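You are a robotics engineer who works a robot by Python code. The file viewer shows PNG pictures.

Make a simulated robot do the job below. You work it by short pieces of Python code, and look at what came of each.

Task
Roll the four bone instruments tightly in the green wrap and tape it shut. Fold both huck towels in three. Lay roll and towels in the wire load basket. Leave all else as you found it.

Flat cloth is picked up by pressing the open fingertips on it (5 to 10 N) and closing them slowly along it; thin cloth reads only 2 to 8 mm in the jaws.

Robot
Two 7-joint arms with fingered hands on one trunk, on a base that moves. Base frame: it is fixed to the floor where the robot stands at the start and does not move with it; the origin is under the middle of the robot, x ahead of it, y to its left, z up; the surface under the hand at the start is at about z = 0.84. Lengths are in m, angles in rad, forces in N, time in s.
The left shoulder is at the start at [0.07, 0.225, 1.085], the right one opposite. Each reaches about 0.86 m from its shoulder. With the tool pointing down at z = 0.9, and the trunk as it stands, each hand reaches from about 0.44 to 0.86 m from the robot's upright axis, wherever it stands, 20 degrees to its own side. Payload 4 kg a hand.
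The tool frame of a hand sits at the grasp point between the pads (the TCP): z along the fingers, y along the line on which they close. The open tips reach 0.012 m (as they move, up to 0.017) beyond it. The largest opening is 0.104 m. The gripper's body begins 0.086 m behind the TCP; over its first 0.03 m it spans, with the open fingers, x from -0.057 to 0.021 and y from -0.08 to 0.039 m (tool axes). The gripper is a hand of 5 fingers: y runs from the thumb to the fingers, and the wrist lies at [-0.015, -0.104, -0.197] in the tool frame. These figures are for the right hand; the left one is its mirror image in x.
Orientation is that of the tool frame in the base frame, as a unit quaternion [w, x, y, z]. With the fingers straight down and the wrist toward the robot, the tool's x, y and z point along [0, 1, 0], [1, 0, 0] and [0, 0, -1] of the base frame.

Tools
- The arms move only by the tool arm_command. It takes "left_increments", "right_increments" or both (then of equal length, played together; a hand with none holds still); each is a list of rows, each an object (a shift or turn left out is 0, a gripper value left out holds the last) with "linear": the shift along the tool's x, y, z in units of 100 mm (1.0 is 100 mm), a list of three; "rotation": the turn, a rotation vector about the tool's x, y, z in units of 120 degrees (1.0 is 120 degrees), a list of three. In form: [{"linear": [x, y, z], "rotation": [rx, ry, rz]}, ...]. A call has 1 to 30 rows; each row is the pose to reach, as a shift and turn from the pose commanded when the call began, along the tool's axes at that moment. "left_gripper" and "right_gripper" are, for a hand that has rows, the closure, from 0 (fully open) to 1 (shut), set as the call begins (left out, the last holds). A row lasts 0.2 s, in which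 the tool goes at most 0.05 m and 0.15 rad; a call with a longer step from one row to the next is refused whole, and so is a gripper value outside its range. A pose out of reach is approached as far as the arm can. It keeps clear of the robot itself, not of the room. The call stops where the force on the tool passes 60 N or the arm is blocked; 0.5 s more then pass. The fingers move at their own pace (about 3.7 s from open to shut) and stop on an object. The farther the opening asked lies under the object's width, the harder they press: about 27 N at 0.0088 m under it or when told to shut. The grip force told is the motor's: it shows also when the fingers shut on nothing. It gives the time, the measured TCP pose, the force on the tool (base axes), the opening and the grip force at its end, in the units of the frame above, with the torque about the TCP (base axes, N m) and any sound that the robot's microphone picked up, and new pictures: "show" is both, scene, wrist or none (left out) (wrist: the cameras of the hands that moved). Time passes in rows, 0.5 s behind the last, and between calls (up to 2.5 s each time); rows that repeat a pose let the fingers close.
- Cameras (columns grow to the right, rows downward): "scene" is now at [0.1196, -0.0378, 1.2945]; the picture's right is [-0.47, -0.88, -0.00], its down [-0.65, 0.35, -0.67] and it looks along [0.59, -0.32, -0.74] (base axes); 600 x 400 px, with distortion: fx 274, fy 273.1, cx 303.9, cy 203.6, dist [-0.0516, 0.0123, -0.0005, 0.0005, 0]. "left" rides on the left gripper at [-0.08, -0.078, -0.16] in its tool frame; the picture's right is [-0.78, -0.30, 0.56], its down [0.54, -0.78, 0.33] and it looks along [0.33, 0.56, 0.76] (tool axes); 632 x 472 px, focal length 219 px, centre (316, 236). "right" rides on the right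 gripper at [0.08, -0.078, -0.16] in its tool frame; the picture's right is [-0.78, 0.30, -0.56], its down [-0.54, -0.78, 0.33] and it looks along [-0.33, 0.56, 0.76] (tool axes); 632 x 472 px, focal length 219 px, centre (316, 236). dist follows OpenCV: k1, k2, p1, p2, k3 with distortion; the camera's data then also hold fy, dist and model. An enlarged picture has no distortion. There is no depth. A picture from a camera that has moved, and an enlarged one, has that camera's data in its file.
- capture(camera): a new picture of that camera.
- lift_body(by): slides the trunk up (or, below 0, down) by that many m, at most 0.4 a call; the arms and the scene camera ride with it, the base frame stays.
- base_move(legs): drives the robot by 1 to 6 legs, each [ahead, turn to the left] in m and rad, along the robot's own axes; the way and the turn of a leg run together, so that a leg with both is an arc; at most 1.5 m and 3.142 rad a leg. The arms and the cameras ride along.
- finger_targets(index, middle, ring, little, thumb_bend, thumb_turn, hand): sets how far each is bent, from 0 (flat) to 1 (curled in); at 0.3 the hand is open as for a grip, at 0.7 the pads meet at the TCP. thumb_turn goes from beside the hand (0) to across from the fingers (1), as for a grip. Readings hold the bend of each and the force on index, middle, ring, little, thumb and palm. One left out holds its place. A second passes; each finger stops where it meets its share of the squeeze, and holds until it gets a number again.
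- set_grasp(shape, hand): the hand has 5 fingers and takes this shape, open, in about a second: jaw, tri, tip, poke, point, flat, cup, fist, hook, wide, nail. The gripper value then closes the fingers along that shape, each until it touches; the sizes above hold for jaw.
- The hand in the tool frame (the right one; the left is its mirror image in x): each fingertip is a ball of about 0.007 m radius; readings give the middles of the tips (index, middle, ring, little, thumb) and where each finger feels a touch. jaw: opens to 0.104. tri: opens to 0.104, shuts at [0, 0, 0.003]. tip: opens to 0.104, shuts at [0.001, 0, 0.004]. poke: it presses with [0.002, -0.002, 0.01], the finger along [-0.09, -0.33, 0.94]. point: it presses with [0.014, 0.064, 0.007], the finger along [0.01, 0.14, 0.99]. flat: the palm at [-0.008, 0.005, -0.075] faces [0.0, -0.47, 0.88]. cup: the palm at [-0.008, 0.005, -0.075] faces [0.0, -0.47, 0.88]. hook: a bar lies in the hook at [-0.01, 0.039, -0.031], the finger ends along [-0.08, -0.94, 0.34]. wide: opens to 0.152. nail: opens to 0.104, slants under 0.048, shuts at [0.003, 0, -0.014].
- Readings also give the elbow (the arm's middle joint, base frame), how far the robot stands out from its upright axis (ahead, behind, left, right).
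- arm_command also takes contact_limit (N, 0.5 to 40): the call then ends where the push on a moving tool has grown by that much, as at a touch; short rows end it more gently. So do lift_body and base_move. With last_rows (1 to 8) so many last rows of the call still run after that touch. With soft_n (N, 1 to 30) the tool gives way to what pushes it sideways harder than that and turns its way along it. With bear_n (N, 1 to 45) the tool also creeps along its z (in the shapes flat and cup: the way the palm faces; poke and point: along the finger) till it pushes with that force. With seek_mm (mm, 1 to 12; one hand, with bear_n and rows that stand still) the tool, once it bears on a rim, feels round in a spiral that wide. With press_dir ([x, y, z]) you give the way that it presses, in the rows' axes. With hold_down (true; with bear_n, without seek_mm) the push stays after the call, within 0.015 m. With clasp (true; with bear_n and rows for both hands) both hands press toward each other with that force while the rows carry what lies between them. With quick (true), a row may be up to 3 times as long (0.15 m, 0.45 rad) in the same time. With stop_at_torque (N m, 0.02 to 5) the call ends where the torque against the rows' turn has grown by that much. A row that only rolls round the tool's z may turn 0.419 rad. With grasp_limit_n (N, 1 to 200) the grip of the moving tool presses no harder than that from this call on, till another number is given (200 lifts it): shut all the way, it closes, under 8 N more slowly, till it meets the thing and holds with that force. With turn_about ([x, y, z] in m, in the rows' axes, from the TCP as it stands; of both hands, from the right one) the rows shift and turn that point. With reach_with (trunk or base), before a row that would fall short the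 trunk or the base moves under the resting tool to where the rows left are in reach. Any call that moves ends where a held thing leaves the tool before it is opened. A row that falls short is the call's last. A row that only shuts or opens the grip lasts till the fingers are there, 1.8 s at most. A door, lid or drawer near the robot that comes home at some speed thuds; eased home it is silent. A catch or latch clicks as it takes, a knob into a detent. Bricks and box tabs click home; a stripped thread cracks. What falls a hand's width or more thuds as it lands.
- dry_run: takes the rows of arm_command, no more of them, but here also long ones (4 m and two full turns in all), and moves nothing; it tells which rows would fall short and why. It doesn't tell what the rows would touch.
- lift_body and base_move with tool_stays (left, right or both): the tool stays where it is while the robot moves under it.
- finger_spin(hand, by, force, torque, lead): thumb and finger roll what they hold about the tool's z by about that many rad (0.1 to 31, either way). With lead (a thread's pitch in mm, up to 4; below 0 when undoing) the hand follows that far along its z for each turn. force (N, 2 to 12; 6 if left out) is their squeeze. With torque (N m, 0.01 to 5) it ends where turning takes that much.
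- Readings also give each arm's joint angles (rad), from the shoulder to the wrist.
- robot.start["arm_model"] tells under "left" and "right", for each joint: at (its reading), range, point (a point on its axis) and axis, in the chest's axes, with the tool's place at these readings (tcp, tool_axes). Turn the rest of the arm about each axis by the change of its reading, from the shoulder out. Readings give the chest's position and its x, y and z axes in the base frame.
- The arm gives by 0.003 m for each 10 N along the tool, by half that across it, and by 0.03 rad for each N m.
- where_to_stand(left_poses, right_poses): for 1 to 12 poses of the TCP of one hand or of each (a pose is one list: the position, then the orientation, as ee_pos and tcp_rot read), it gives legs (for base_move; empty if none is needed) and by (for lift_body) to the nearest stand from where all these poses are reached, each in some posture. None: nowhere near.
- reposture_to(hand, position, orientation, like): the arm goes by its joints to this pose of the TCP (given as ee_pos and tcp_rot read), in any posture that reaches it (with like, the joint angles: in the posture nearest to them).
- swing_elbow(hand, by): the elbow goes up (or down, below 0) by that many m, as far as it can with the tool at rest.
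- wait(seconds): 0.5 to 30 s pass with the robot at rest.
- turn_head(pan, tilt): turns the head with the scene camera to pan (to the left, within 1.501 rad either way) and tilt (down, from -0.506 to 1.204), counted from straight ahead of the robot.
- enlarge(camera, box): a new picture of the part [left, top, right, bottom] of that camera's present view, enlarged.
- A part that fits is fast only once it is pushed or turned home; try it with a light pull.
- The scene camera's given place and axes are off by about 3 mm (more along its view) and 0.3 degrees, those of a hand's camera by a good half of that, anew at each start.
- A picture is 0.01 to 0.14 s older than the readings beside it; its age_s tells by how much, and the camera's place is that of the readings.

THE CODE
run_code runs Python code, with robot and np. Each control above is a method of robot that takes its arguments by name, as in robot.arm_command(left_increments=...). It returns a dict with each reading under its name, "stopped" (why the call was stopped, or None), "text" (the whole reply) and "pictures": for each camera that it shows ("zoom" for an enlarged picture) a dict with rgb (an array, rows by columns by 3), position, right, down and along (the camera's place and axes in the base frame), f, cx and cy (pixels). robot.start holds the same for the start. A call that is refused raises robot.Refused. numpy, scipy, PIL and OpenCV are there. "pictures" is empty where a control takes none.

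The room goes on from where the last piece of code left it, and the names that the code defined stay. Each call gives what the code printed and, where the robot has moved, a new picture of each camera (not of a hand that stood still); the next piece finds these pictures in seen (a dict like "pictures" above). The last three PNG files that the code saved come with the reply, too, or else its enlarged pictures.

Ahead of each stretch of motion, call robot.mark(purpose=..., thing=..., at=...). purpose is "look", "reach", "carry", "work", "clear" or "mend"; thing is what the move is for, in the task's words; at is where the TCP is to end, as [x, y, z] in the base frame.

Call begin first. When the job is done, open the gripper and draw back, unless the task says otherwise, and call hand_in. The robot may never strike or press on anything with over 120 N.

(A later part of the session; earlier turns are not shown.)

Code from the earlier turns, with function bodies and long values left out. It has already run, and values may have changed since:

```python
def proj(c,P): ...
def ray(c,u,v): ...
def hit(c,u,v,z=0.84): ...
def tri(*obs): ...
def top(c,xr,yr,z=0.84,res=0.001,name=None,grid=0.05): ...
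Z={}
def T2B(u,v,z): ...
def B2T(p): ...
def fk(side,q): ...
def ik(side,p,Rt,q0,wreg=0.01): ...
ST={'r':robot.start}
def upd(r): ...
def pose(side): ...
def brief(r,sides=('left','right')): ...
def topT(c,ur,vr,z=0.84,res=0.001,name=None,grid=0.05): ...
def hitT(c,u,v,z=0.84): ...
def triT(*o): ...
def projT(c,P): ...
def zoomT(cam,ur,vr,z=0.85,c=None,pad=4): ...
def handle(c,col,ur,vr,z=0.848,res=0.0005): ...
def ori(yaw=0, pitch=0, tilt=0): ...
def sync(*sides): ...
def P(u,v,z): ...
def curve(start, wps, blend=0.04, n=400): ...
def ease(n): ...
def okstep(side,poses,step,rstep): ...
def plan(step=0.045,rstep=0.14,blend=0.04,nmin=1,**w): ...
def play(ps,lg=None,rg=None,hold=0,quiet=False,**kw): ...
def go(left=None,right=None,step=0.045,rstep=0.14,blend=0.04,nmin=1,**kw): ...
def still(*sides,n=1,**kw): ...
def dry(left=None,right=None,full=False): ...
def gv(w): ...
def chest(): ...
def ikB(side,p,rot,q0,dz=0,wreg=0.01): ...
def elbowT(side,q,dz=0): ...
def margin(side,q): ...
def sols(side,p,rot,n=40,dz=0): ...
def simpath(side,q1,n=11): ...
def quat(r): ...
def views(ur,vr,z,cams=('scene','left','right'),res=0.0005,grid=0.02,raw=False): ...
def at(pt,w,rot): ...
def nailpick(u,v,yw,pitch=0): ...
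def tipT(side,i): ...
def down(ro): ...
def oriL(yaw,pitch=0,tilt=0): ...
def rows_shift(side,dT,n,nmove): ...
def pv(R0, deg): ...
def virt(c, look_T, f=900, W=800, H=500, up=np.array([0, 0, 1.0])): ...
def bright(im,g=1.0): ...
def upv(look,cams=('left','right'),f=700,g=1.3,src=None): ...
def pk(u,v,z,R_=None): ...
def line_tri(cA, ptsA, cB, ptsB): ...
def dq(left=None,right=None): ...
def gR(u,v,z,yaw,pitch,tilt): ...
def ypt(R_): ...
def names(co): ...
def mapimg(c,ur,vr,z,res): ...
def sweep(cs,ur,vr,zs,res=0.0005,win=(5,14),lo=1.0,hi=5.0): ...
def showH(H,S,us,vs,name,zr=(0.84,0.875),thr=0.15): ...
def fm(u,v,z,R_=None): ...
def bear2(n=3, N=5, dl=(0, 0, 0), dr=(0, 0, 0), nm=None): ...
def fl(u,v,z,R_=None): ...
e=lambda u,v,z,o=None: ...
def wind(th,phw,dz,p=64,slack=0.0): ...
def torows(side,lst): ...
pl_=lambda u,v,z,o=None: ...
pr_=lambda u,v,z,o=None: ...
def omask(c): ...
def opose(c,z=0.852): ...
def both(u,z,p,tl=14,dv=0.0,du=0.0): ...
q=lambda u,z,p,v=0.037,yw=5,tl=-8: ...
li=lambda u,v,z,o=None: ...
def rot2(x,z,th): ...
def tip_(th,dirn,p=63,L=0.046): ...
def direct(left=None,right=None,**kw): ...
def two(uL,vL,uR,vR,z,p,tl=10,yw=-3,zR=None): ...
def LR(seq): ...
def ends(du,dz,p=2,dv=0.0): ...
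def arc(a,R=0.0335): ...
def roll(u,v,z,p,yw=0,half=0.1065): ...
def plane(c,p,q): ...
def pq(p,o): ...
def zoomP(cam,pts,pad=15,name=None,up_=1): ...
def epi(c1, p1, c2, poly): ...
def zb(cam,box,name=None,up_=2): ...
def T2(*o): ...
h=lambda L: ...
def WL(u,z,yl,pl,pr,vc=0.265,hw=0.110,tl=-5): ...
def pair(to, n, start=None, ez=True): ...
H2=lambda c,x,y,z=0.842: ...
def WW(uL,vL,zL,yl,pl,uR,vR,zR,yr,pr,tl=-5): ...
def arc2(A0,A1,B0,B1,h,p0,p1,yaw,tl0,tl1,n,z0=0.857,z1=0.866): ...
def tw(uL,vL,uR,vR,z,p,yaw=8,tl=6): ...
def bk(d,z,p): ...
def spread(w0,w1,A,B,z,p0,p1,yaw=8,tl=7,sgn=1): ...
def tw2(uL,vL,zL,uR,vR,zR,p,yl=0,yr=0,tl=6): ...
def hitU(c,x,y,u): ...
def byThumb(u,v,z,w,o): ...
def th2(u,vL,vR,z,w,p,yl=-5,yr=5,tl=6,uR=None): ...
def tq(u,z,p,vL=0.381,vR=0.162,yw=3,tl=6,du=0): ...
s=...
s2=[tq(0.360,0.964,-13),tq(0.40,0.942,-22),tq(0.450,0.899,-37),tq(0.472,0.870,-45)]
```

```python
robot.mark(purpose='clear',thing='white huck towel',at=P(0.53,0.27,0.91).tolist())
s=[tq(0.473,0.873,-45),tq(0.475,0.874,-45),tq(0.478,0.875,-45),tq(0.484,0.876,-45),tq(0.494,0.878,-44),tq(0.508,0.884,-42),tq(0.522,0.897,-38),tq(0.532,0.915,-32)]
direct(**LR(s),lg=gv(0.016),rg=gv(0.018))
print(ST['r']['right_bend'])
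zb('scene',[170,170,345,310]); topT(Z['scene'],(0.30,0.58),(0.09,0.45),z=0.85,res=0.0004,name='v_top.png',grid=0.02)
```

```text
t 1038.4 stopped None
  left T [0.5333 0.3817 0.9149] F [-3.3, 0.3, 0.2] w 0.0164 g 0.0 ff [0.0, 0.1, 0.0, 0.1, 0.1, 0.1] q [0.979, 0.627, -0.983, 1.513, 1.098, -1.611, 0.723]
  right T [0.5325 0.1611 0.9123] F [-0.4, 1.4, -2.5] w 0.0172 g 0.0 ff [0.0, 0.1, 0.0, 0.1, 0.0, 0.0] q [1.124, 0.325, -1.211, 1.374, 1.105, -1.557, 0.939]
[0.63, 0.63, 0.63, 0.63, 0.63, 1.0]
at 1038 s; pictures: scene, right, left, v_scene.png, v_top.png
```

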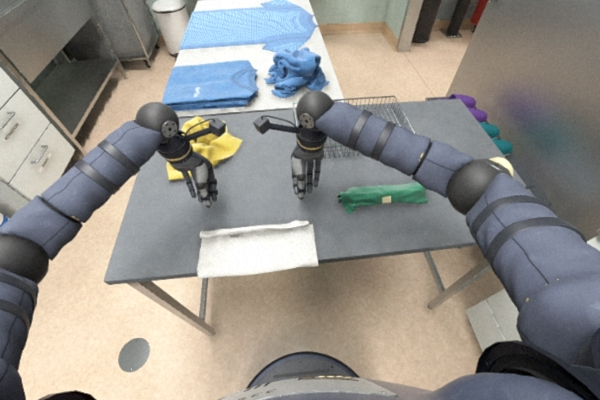

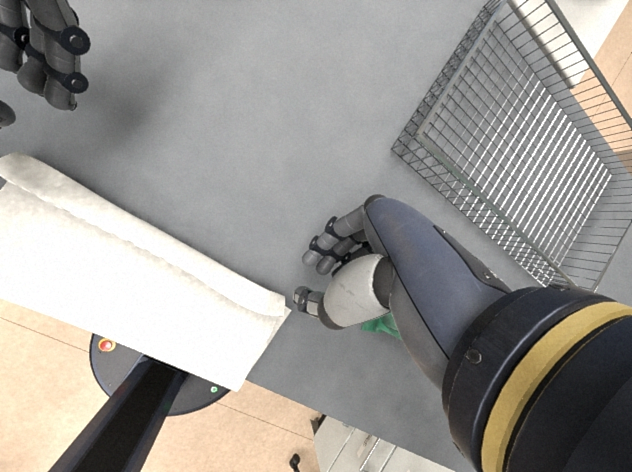

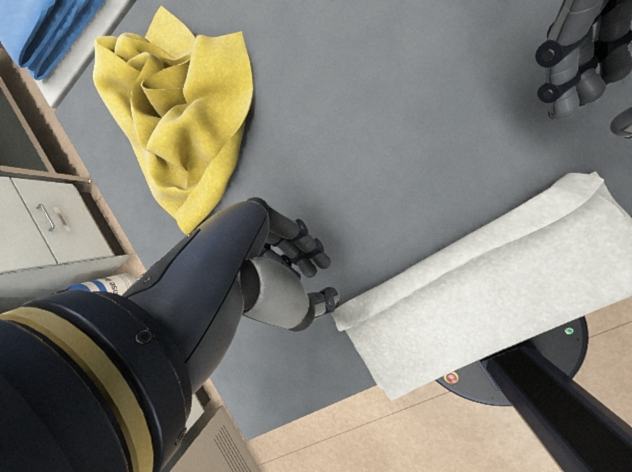

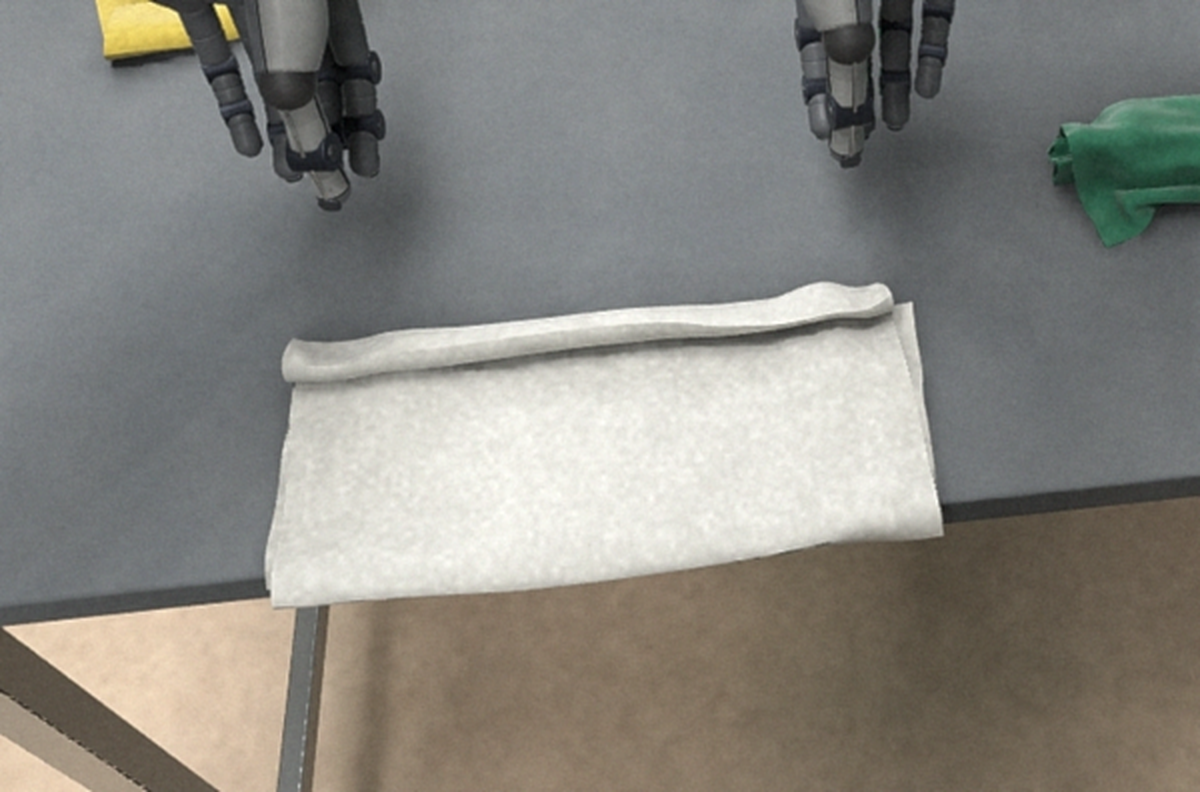

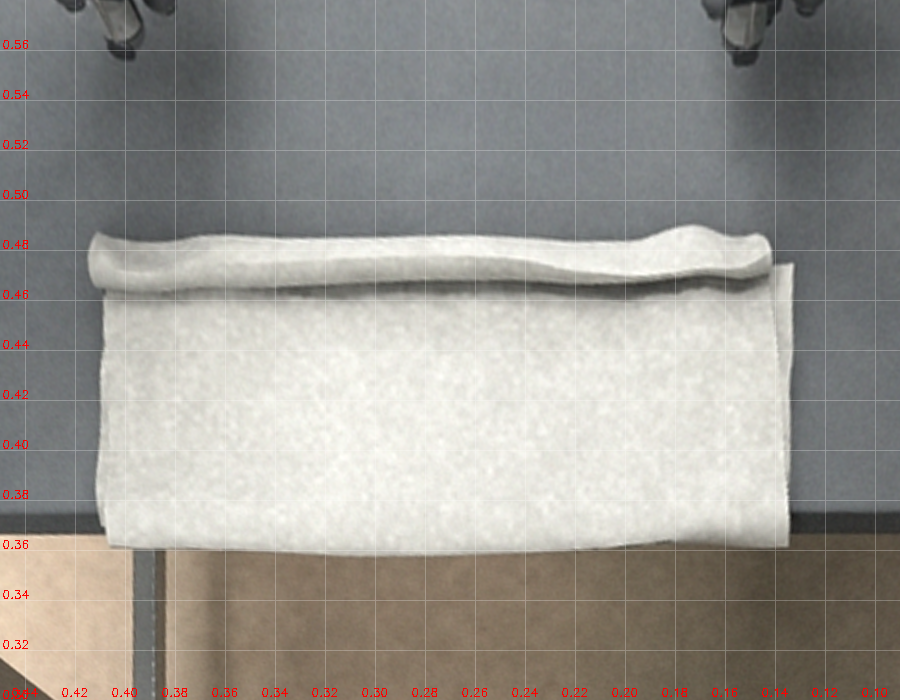

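```python
zb('left',[320,270,420,360]); zb('right',[215,265,305,345]); zb('left',[80,0,290,240],name='v_y.png');
```

```text
at 1038 s; pictures: v_left.png, v_right.png, v_y.png
```

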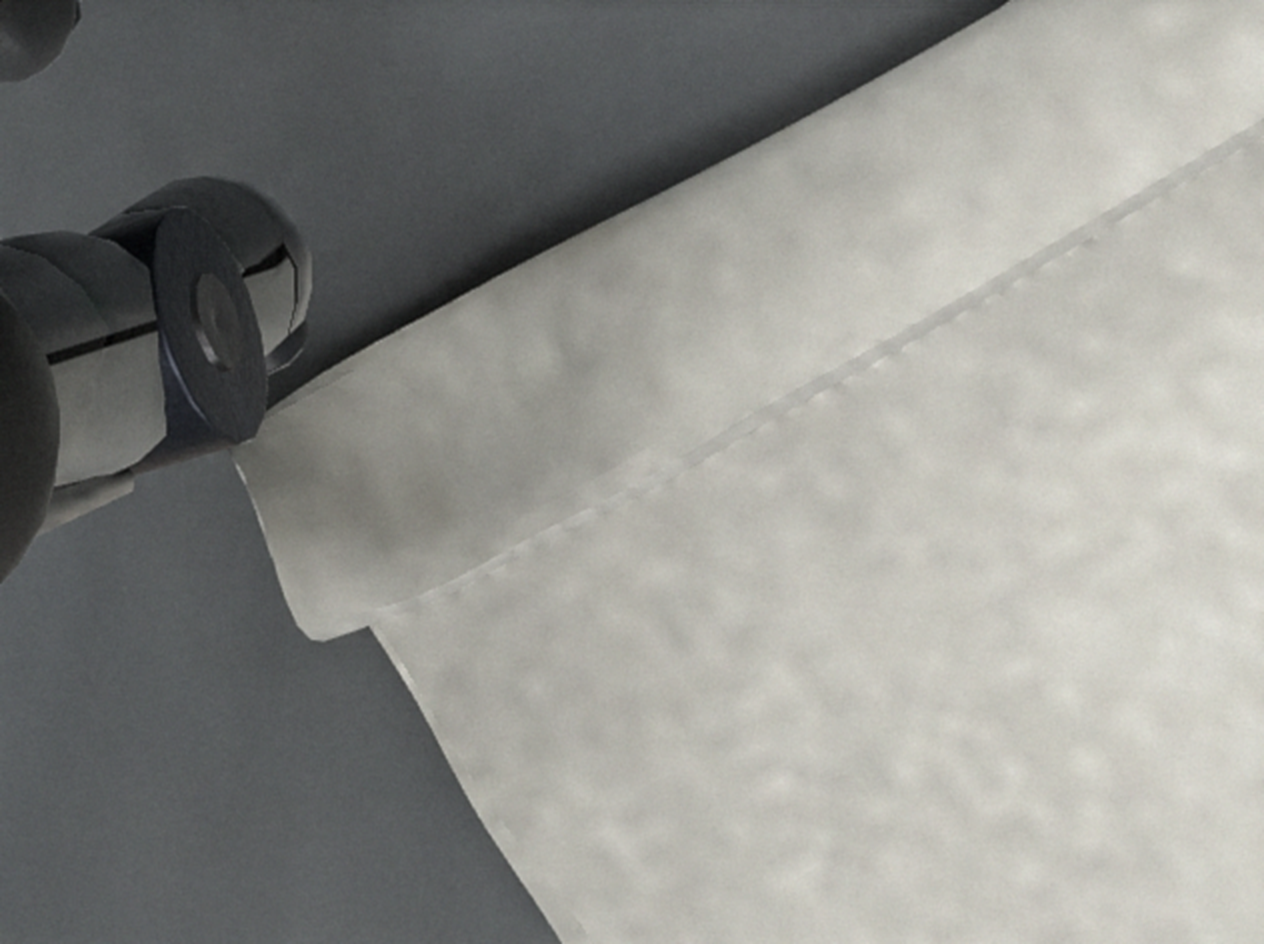

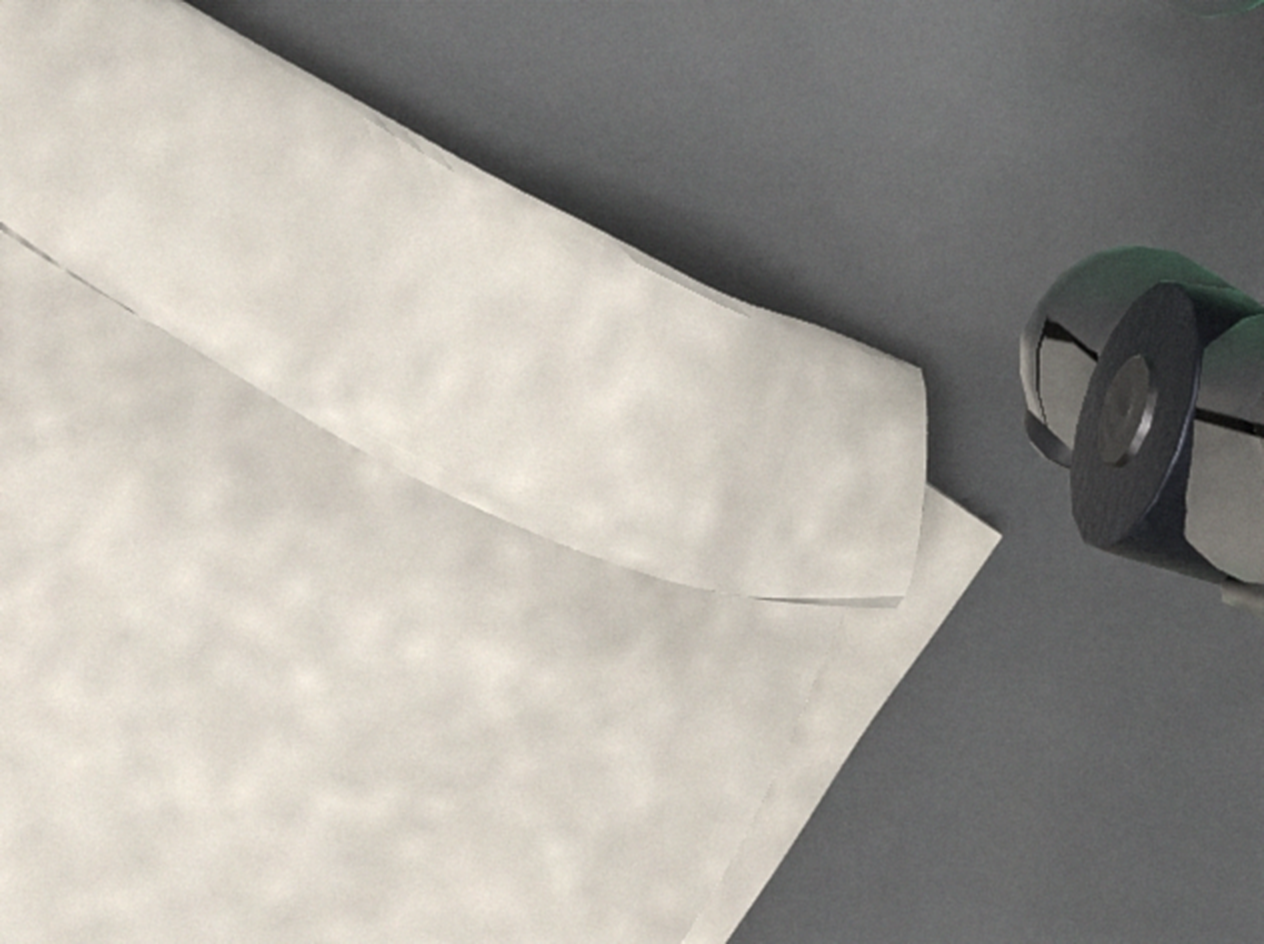

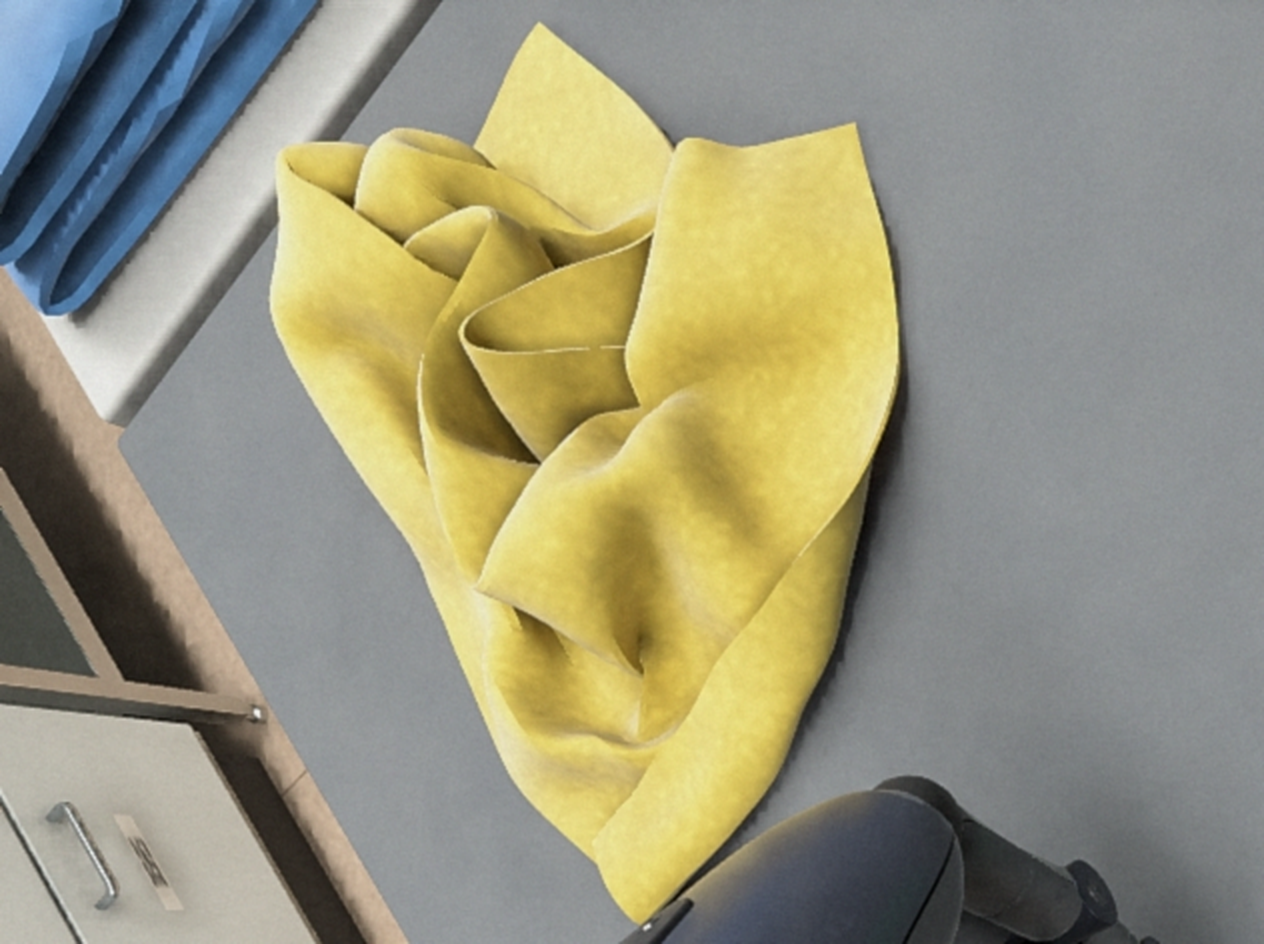

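```python
Zy=Z['left']
zb('scene',[160,110,250,186]); zb('left',[150,150,240,240]); 
topT(Zy,(0.64,0.98),(0.28,0.58),z=0.855,res=0.0004,name='v_top.png',grid=0.02)
```

```text
at 1038 s; pictures: v_scene.png, v_left.png, v_top.png
```

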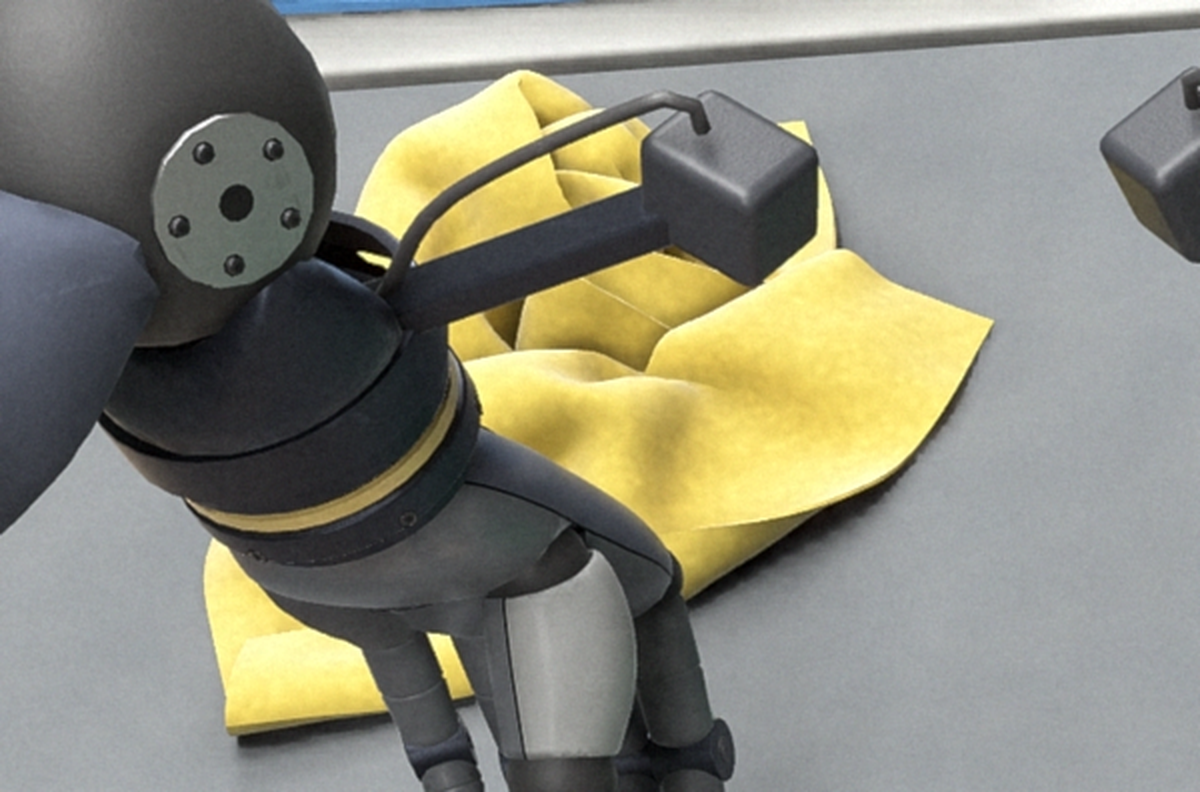

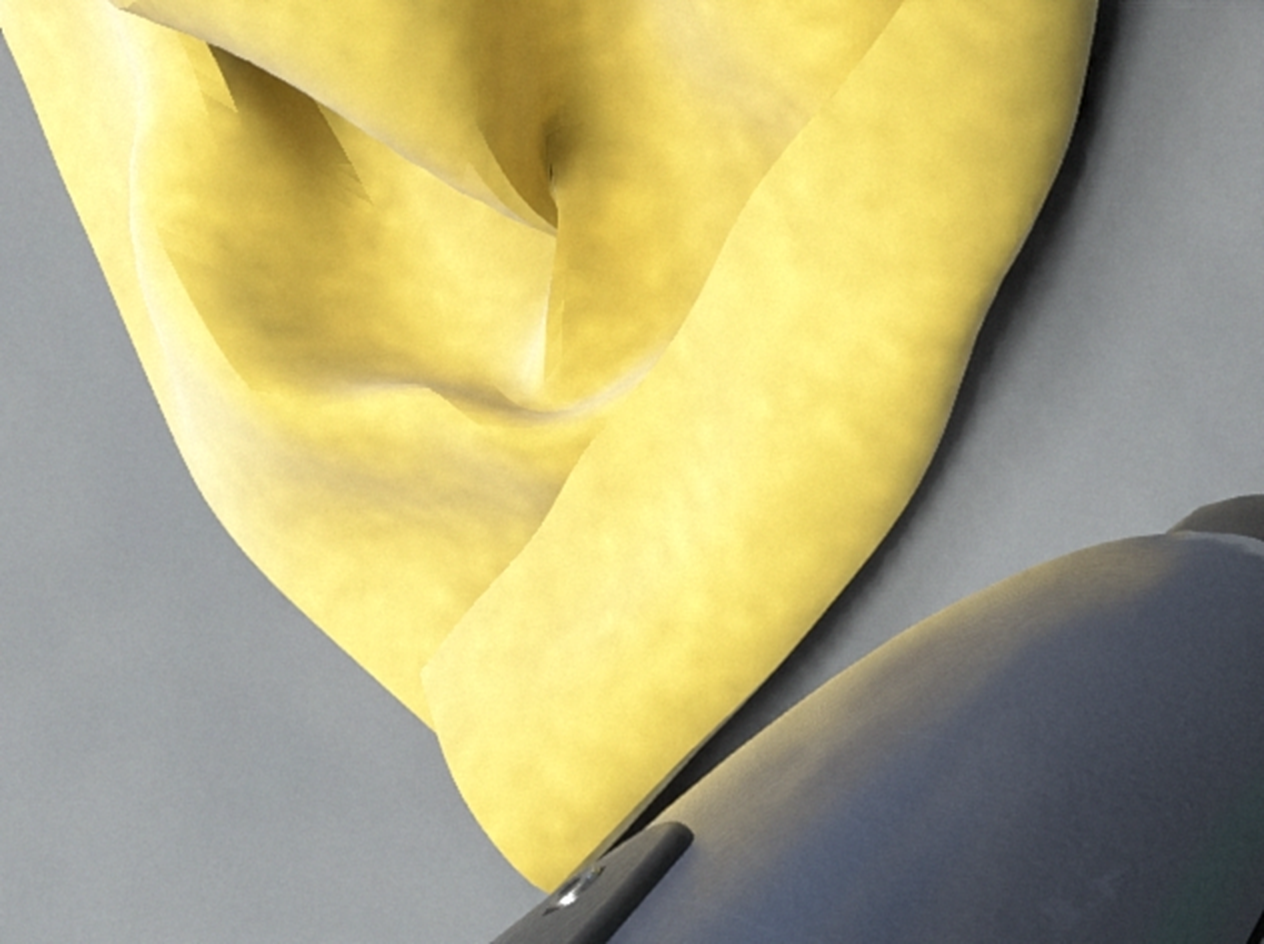

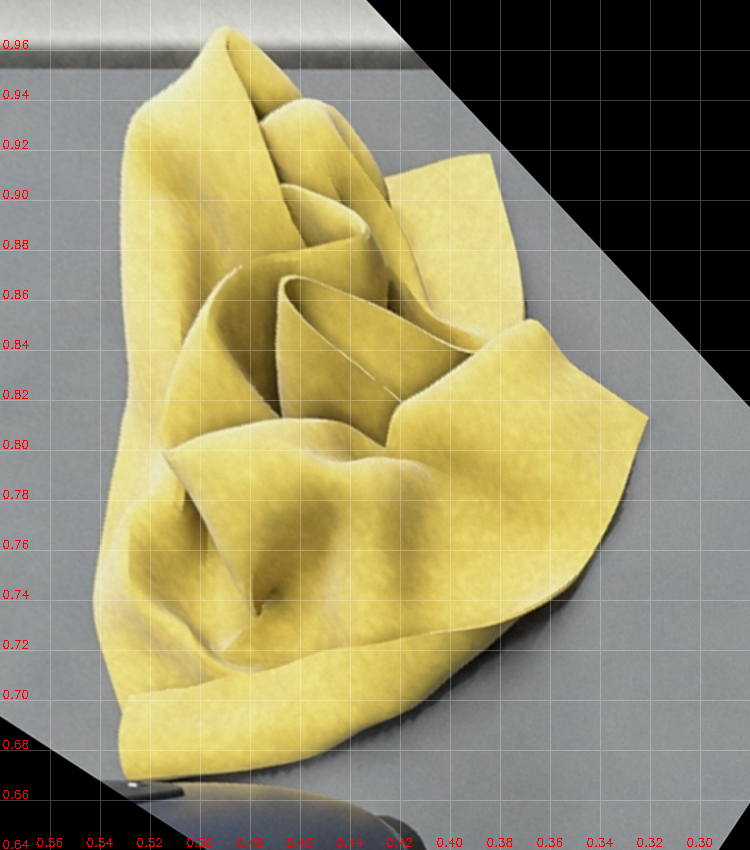

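```python
print('C',T2(('scene',245,641),('left',421,673)))
print('foldtip',T2(('scene',226,725),('left',548,890)))
print('A',triT((Z['scene'],994/2,320/2),(Zy,857/2,122/2)))
print('edge',epi(Z['scene'],(300/2,630/2),Z['left'],h([(421,673),(470,605),(540,530),(600,430),(670,345),(750,200),(900,0)])))
for p in [(700,530),(800,512),(880,480),(930,425)]:
    print('edge',epi(Z['scene'],(p[0]/2,p[1]/2),Zy,h([(700,690),(760,610),(800,555),(870,470),(895,400),(899,340),(890,250),(857,122)]))[:2])
zb('right',[0,0,200,150]);
print(ST['r']['stands out'],ST['r']['robot x, y, heading'])
```

```text
C (array([0.6989, 0.525 , 0.8547]), array([0.003, 0.003]))
foldtip (array([0.6654, 0.524 , 0.8565]), array([0.003, 0.003]))
A (array([0.8533, 0.3206, 0.8164]), array([0.0005, 0.0005]))
edge (array([0.7176, 0.5179, 0.8349]), np.float64(0.0), array([268.25 , 266.875]))
edge (array([0.7344, 0.4003, 0.8459]), np.float64(0.0001))
edge (array([0.7456, 0.373 , 0.8393]), np.float64(0.0))
edge (array([0.7779, 0.3547, 0.8191]), np.float64(0.0001))
edge (array([0.8017, 0.3397, 0.8189]), np.float64(0.0001))
[0.62, 0.27, 0.49, 0.39] [0.0503, 0.2012, -0.278]
at 1038 s; pictures: v_right.png
```

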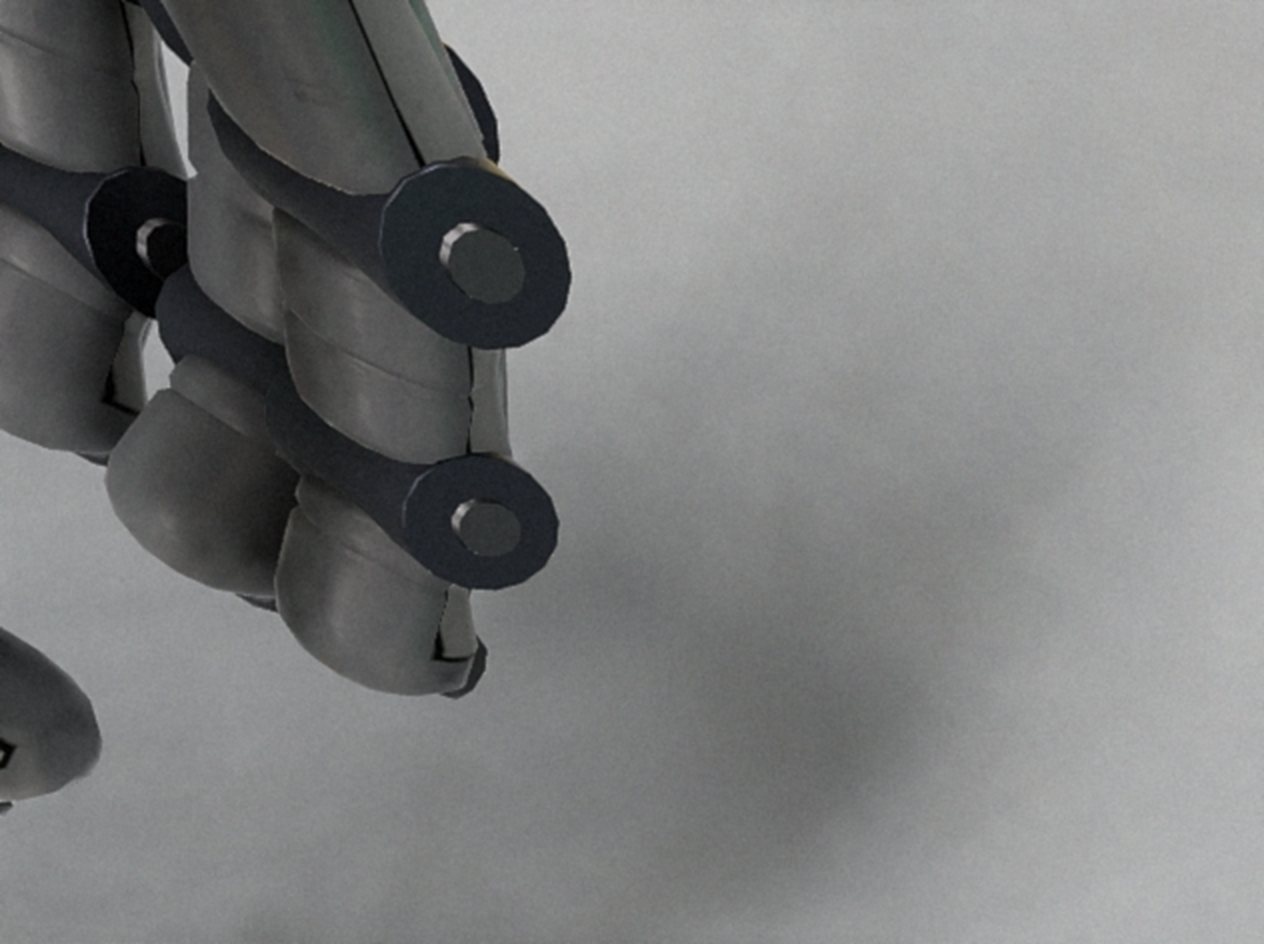

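```python
Lp=[(P(0.60,0.44,0.925),ori(3,-15,5)),(P(0.672,0.50,0.905),ori(9,3,4)),(P(0.679,0.505,0.880),ori(9,5,4))]
Rp=[(P(0.56,0.15,1.0),ori(2,-10,-25)),(P(0.57,0.16,1.12),ori(0,10,-62))]
d=dq(left=Lp,right=Rp); print(d)
if 'every' in d:
    robot.mark(purpose='reach',thing='yellow huck towel',at=P(0.679,0.505,0.88).tolist())
    go(left=Lp,right=Rp,step=0.035,lg=gv(0.027),rg=gv(0.03))
    print([tipT('left',i).round(4) for i in (0,1,4)])
    zb('left',[270,200,430,340]); zoomP('scene',[(0.62,0.56,0.85),(0.76,0.42,0.85),(0.62,0.42,0.85),(0.76,0.56,0.85)],pad=5,up_=2);
```

```text
every row is in reach
t 1041.1 stopped None
  left T [0.6787 0.505  0.88  ] F [-2.5, -0.7, 0.0] w 0.0268 g 0.0 ff [0.0, 0.0, 0.0, 0.0, 0.0, 0.0] q [0.84, 0.735, -0.911, 1.356, 0.614, -0.949, 0.771]
  right T [0.57   0.1606 1.1203] F [-2.3, 1.7, -0.9] w 0.0284 g 0.1 ff [0.0, 0.0, 0.0, 0.1, 0.0, 0.0] q [0.782, 0.712, -0.731, 1.944, 1.014, -0.681, 1.194]
[array([0.6991, 0.5022, 0.8773]), array([0.698 , 0.5188, 0.8764]), array([0.6587, 0.5015, 0.8757])]
at 1041 s; pictures: scene, right, left, v_left.png, v_scene.png
```

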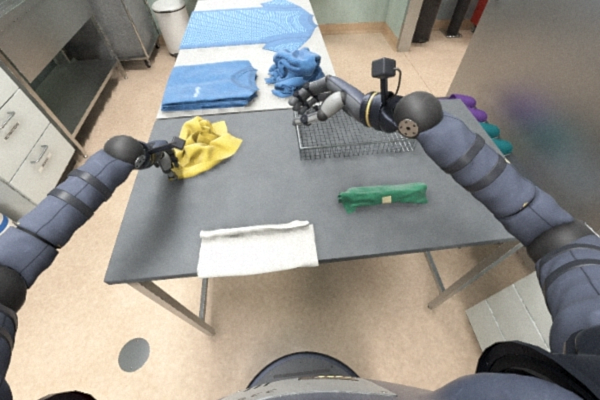

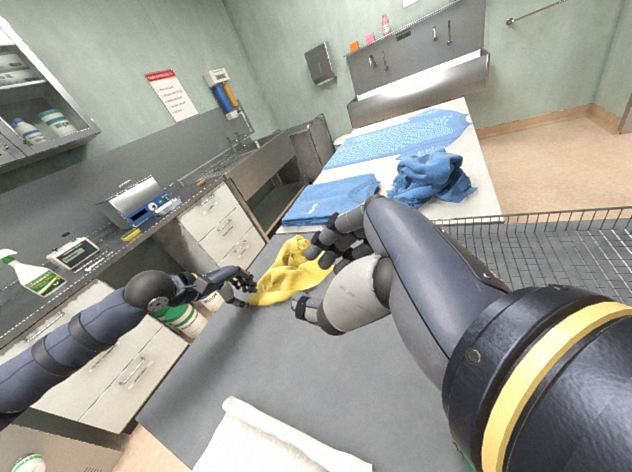

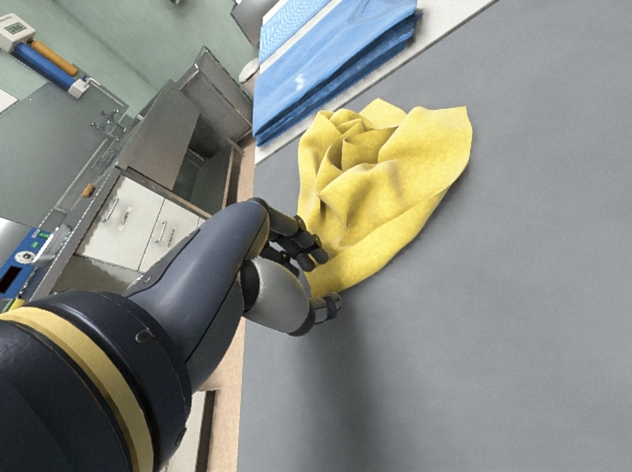

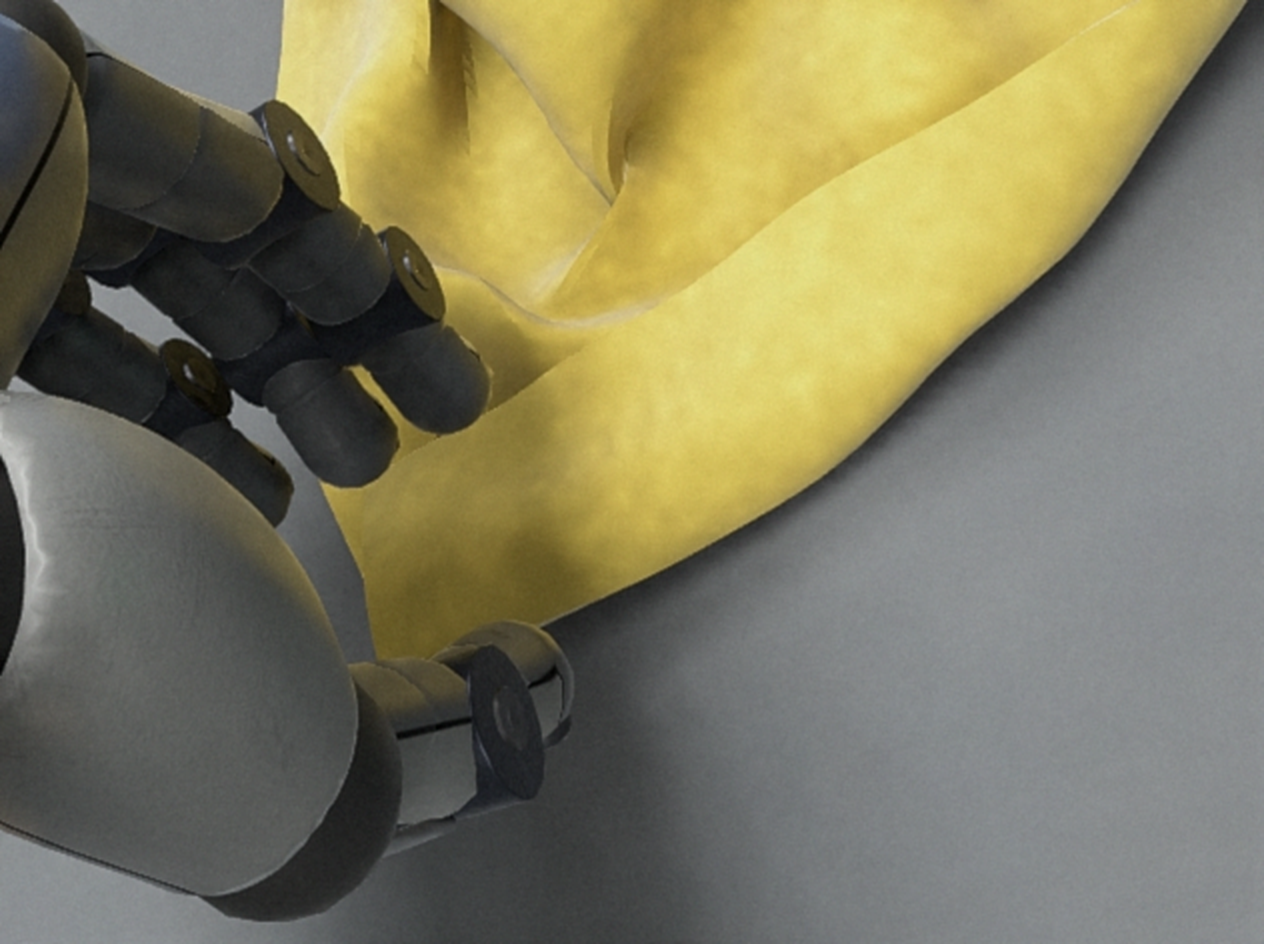

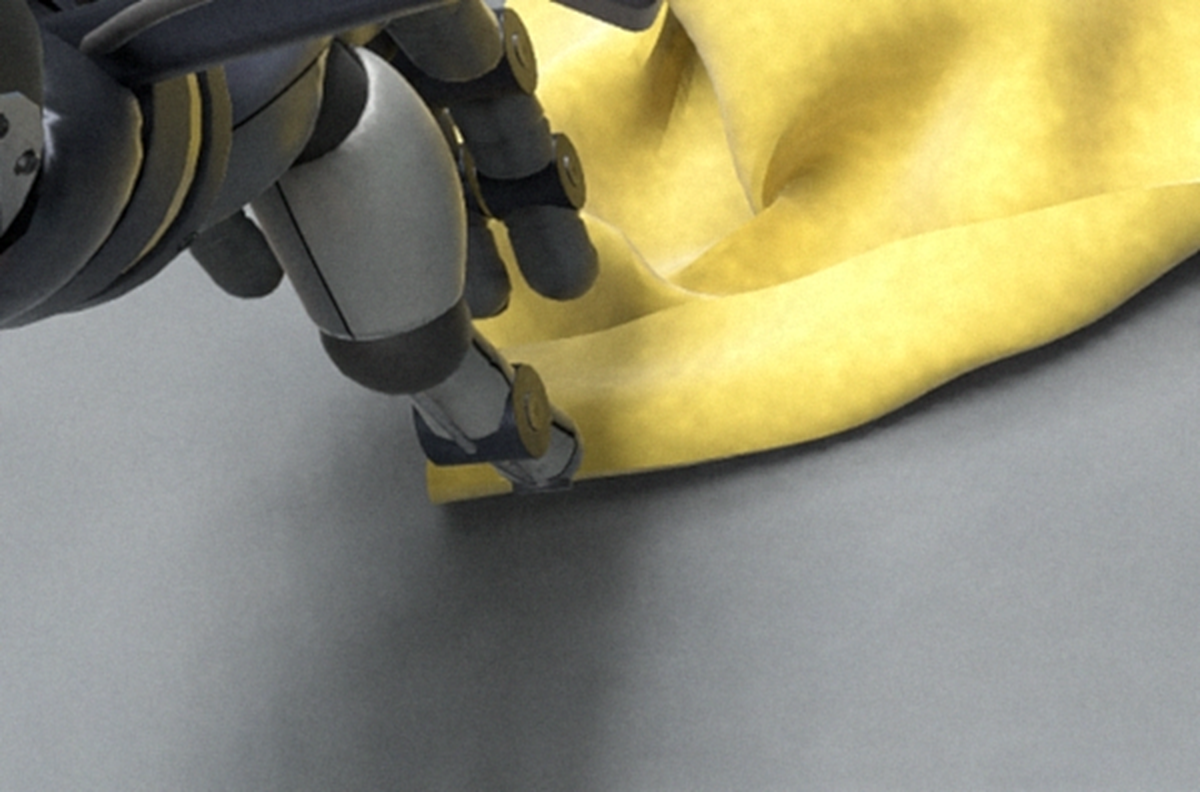

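```python
robot.mark(purpose='reach',thing='yellow huck towel',at=P(0.678,0.505,0.854).tolist())
go(left=[(P(0.678,0.505,0.857),ori(9,5,4))],step=0.011)
still('left',n=3,bear_n=6)
still('left',n=9,bear_n=6,lg=1.0,grasp_limit_n=7)
still('left',n=2,bear_n=4,lg=1.0,grasp_limit_n=24); sync()
robot.mark(purpose='carry',thing='yellow huck towel',at=P(0.675,0.50,0.92).tolist())
go(left=[(P(0.675,0.50,0.925),ori(8,8,4))],step=0.02)
zb('left',[270,200,470,380]); zoomP('scene',[(0.62,0.56,0.93),(0.76,0.42,0.85),(0.62,0.42,0.85),(0.76,0.56,0.93)],pad=5,up_=2);
```

```text
t 1042.2 stopped None
  left T [0.6782 0.505  0.8571] F [-2.2, -1.1, 1.0] w 0.0268 g 0.1 ff [0.1, 0.0, 0.0, 0.0, 0.1, 0.0] q [0.82, 0.724, -0.942, 1.323, 0.581, -0.892, 0.812]
t 1043.1 stopped None
  left T [0.6787 0.5047 0.8543] F [-1.0, 1.0, 3.8] w 0.0268 g 0.0 ff [0.0, 0.1, 0.0, 0.0, 1.7, 0.1] q [0.826, 0.717, -0.948, 1.307, 0.586, -0.89, 0.794]
t 1046.7 stopped None
  left T [0.6786 0.5045 0.8546] F [-1.2, -1.2, 7.2] w 0.0 g 6.9 ff [0.1, 0.0, 0.1, 0.0, 2.6, 0.0] q [0.826, 0.717, -0.948, 1.309, 0.583, -0.89, 0.794]
t 1047.4 stopped None
  left T [0.6784 0.505  0.8545] F [-2.2, -0.7, 5.2] w 0.0 g 23.5 ff [0.1, 0.0, 0.1, 0.0, 0.0, 0.0] q [0.826, 0.719, -0.946, 1.309, 0.585, -0.892, 0.792]
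t 1048.9 stopped None
  left T [0.6751 0.5001 0.9239] F [-1.8, -2.9, 0.8] w 0.0 g 24.2 ff [0.1, 0.0, 0.1, 0.1, 0.0, 0.0] q [0.864, 0.789, -0.897, 1.484, 0.604, -1.005, 0.81]
at 1049 s; pictures: scene, left, v_left.png, v_scene.png
```

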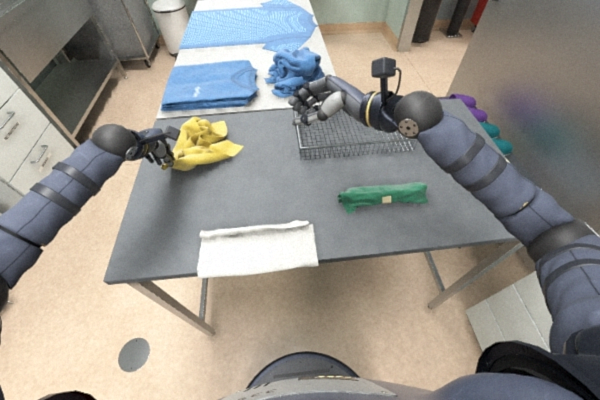

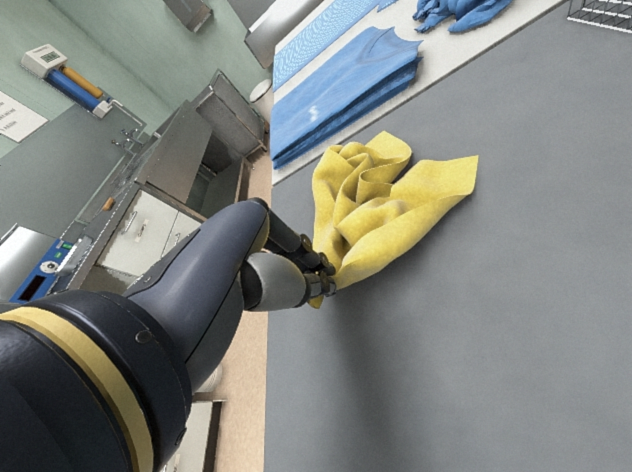

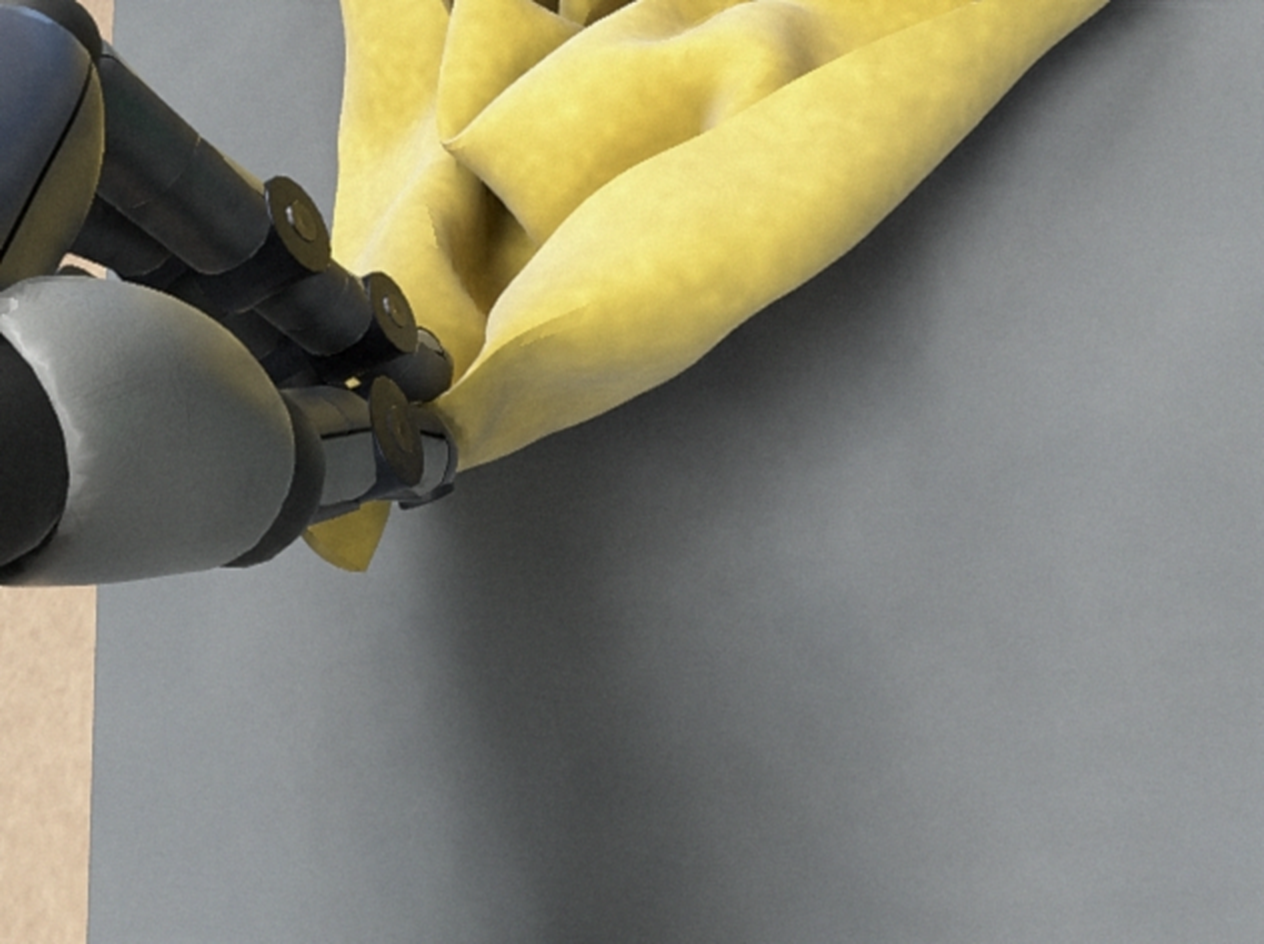

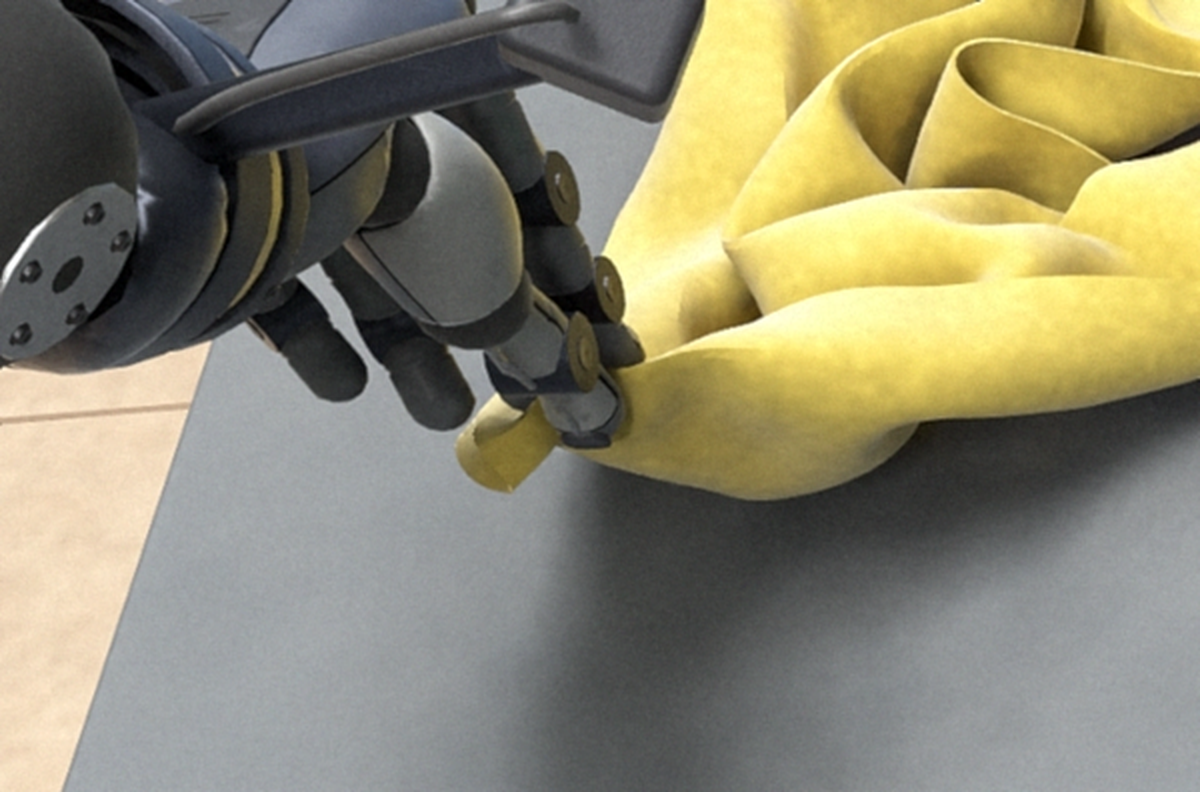

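```python
Lp=[(P(0.70,0.46,1.10),ori(3,28,6)),(P(0.62,0.38,1.34),ori(-5,48,8))]
d=dq(left=Lp); print(d)
if 'every' in d:
    robot.mark(purpose='carry',thing='yellow huck towel',at=P(0.62,0.38,1.34).tolist())
    go(left=Lp,step=0.032,hold=2)
    zb('scene',[110,10,340,210]); zb('right',[100,130,360,380]); zb('left',[250,230,560,472]);
```

```text
every row is in reach
t 1052.8 stopped None
  left T [0.6186 0.3804 1.3403] F [-1.4, 0.8, 2.5] w 0.0 g 24.4 ff [0.1, 0.0, 0.0, 0.0, 0.0, 0.0] q [1.302, 0.805, -0.688, 2.023, 0.595, -1.194, 0.857]
at 1055 s; pictures: scene, left, v_scene.png, v_right.png, v_left.png
```

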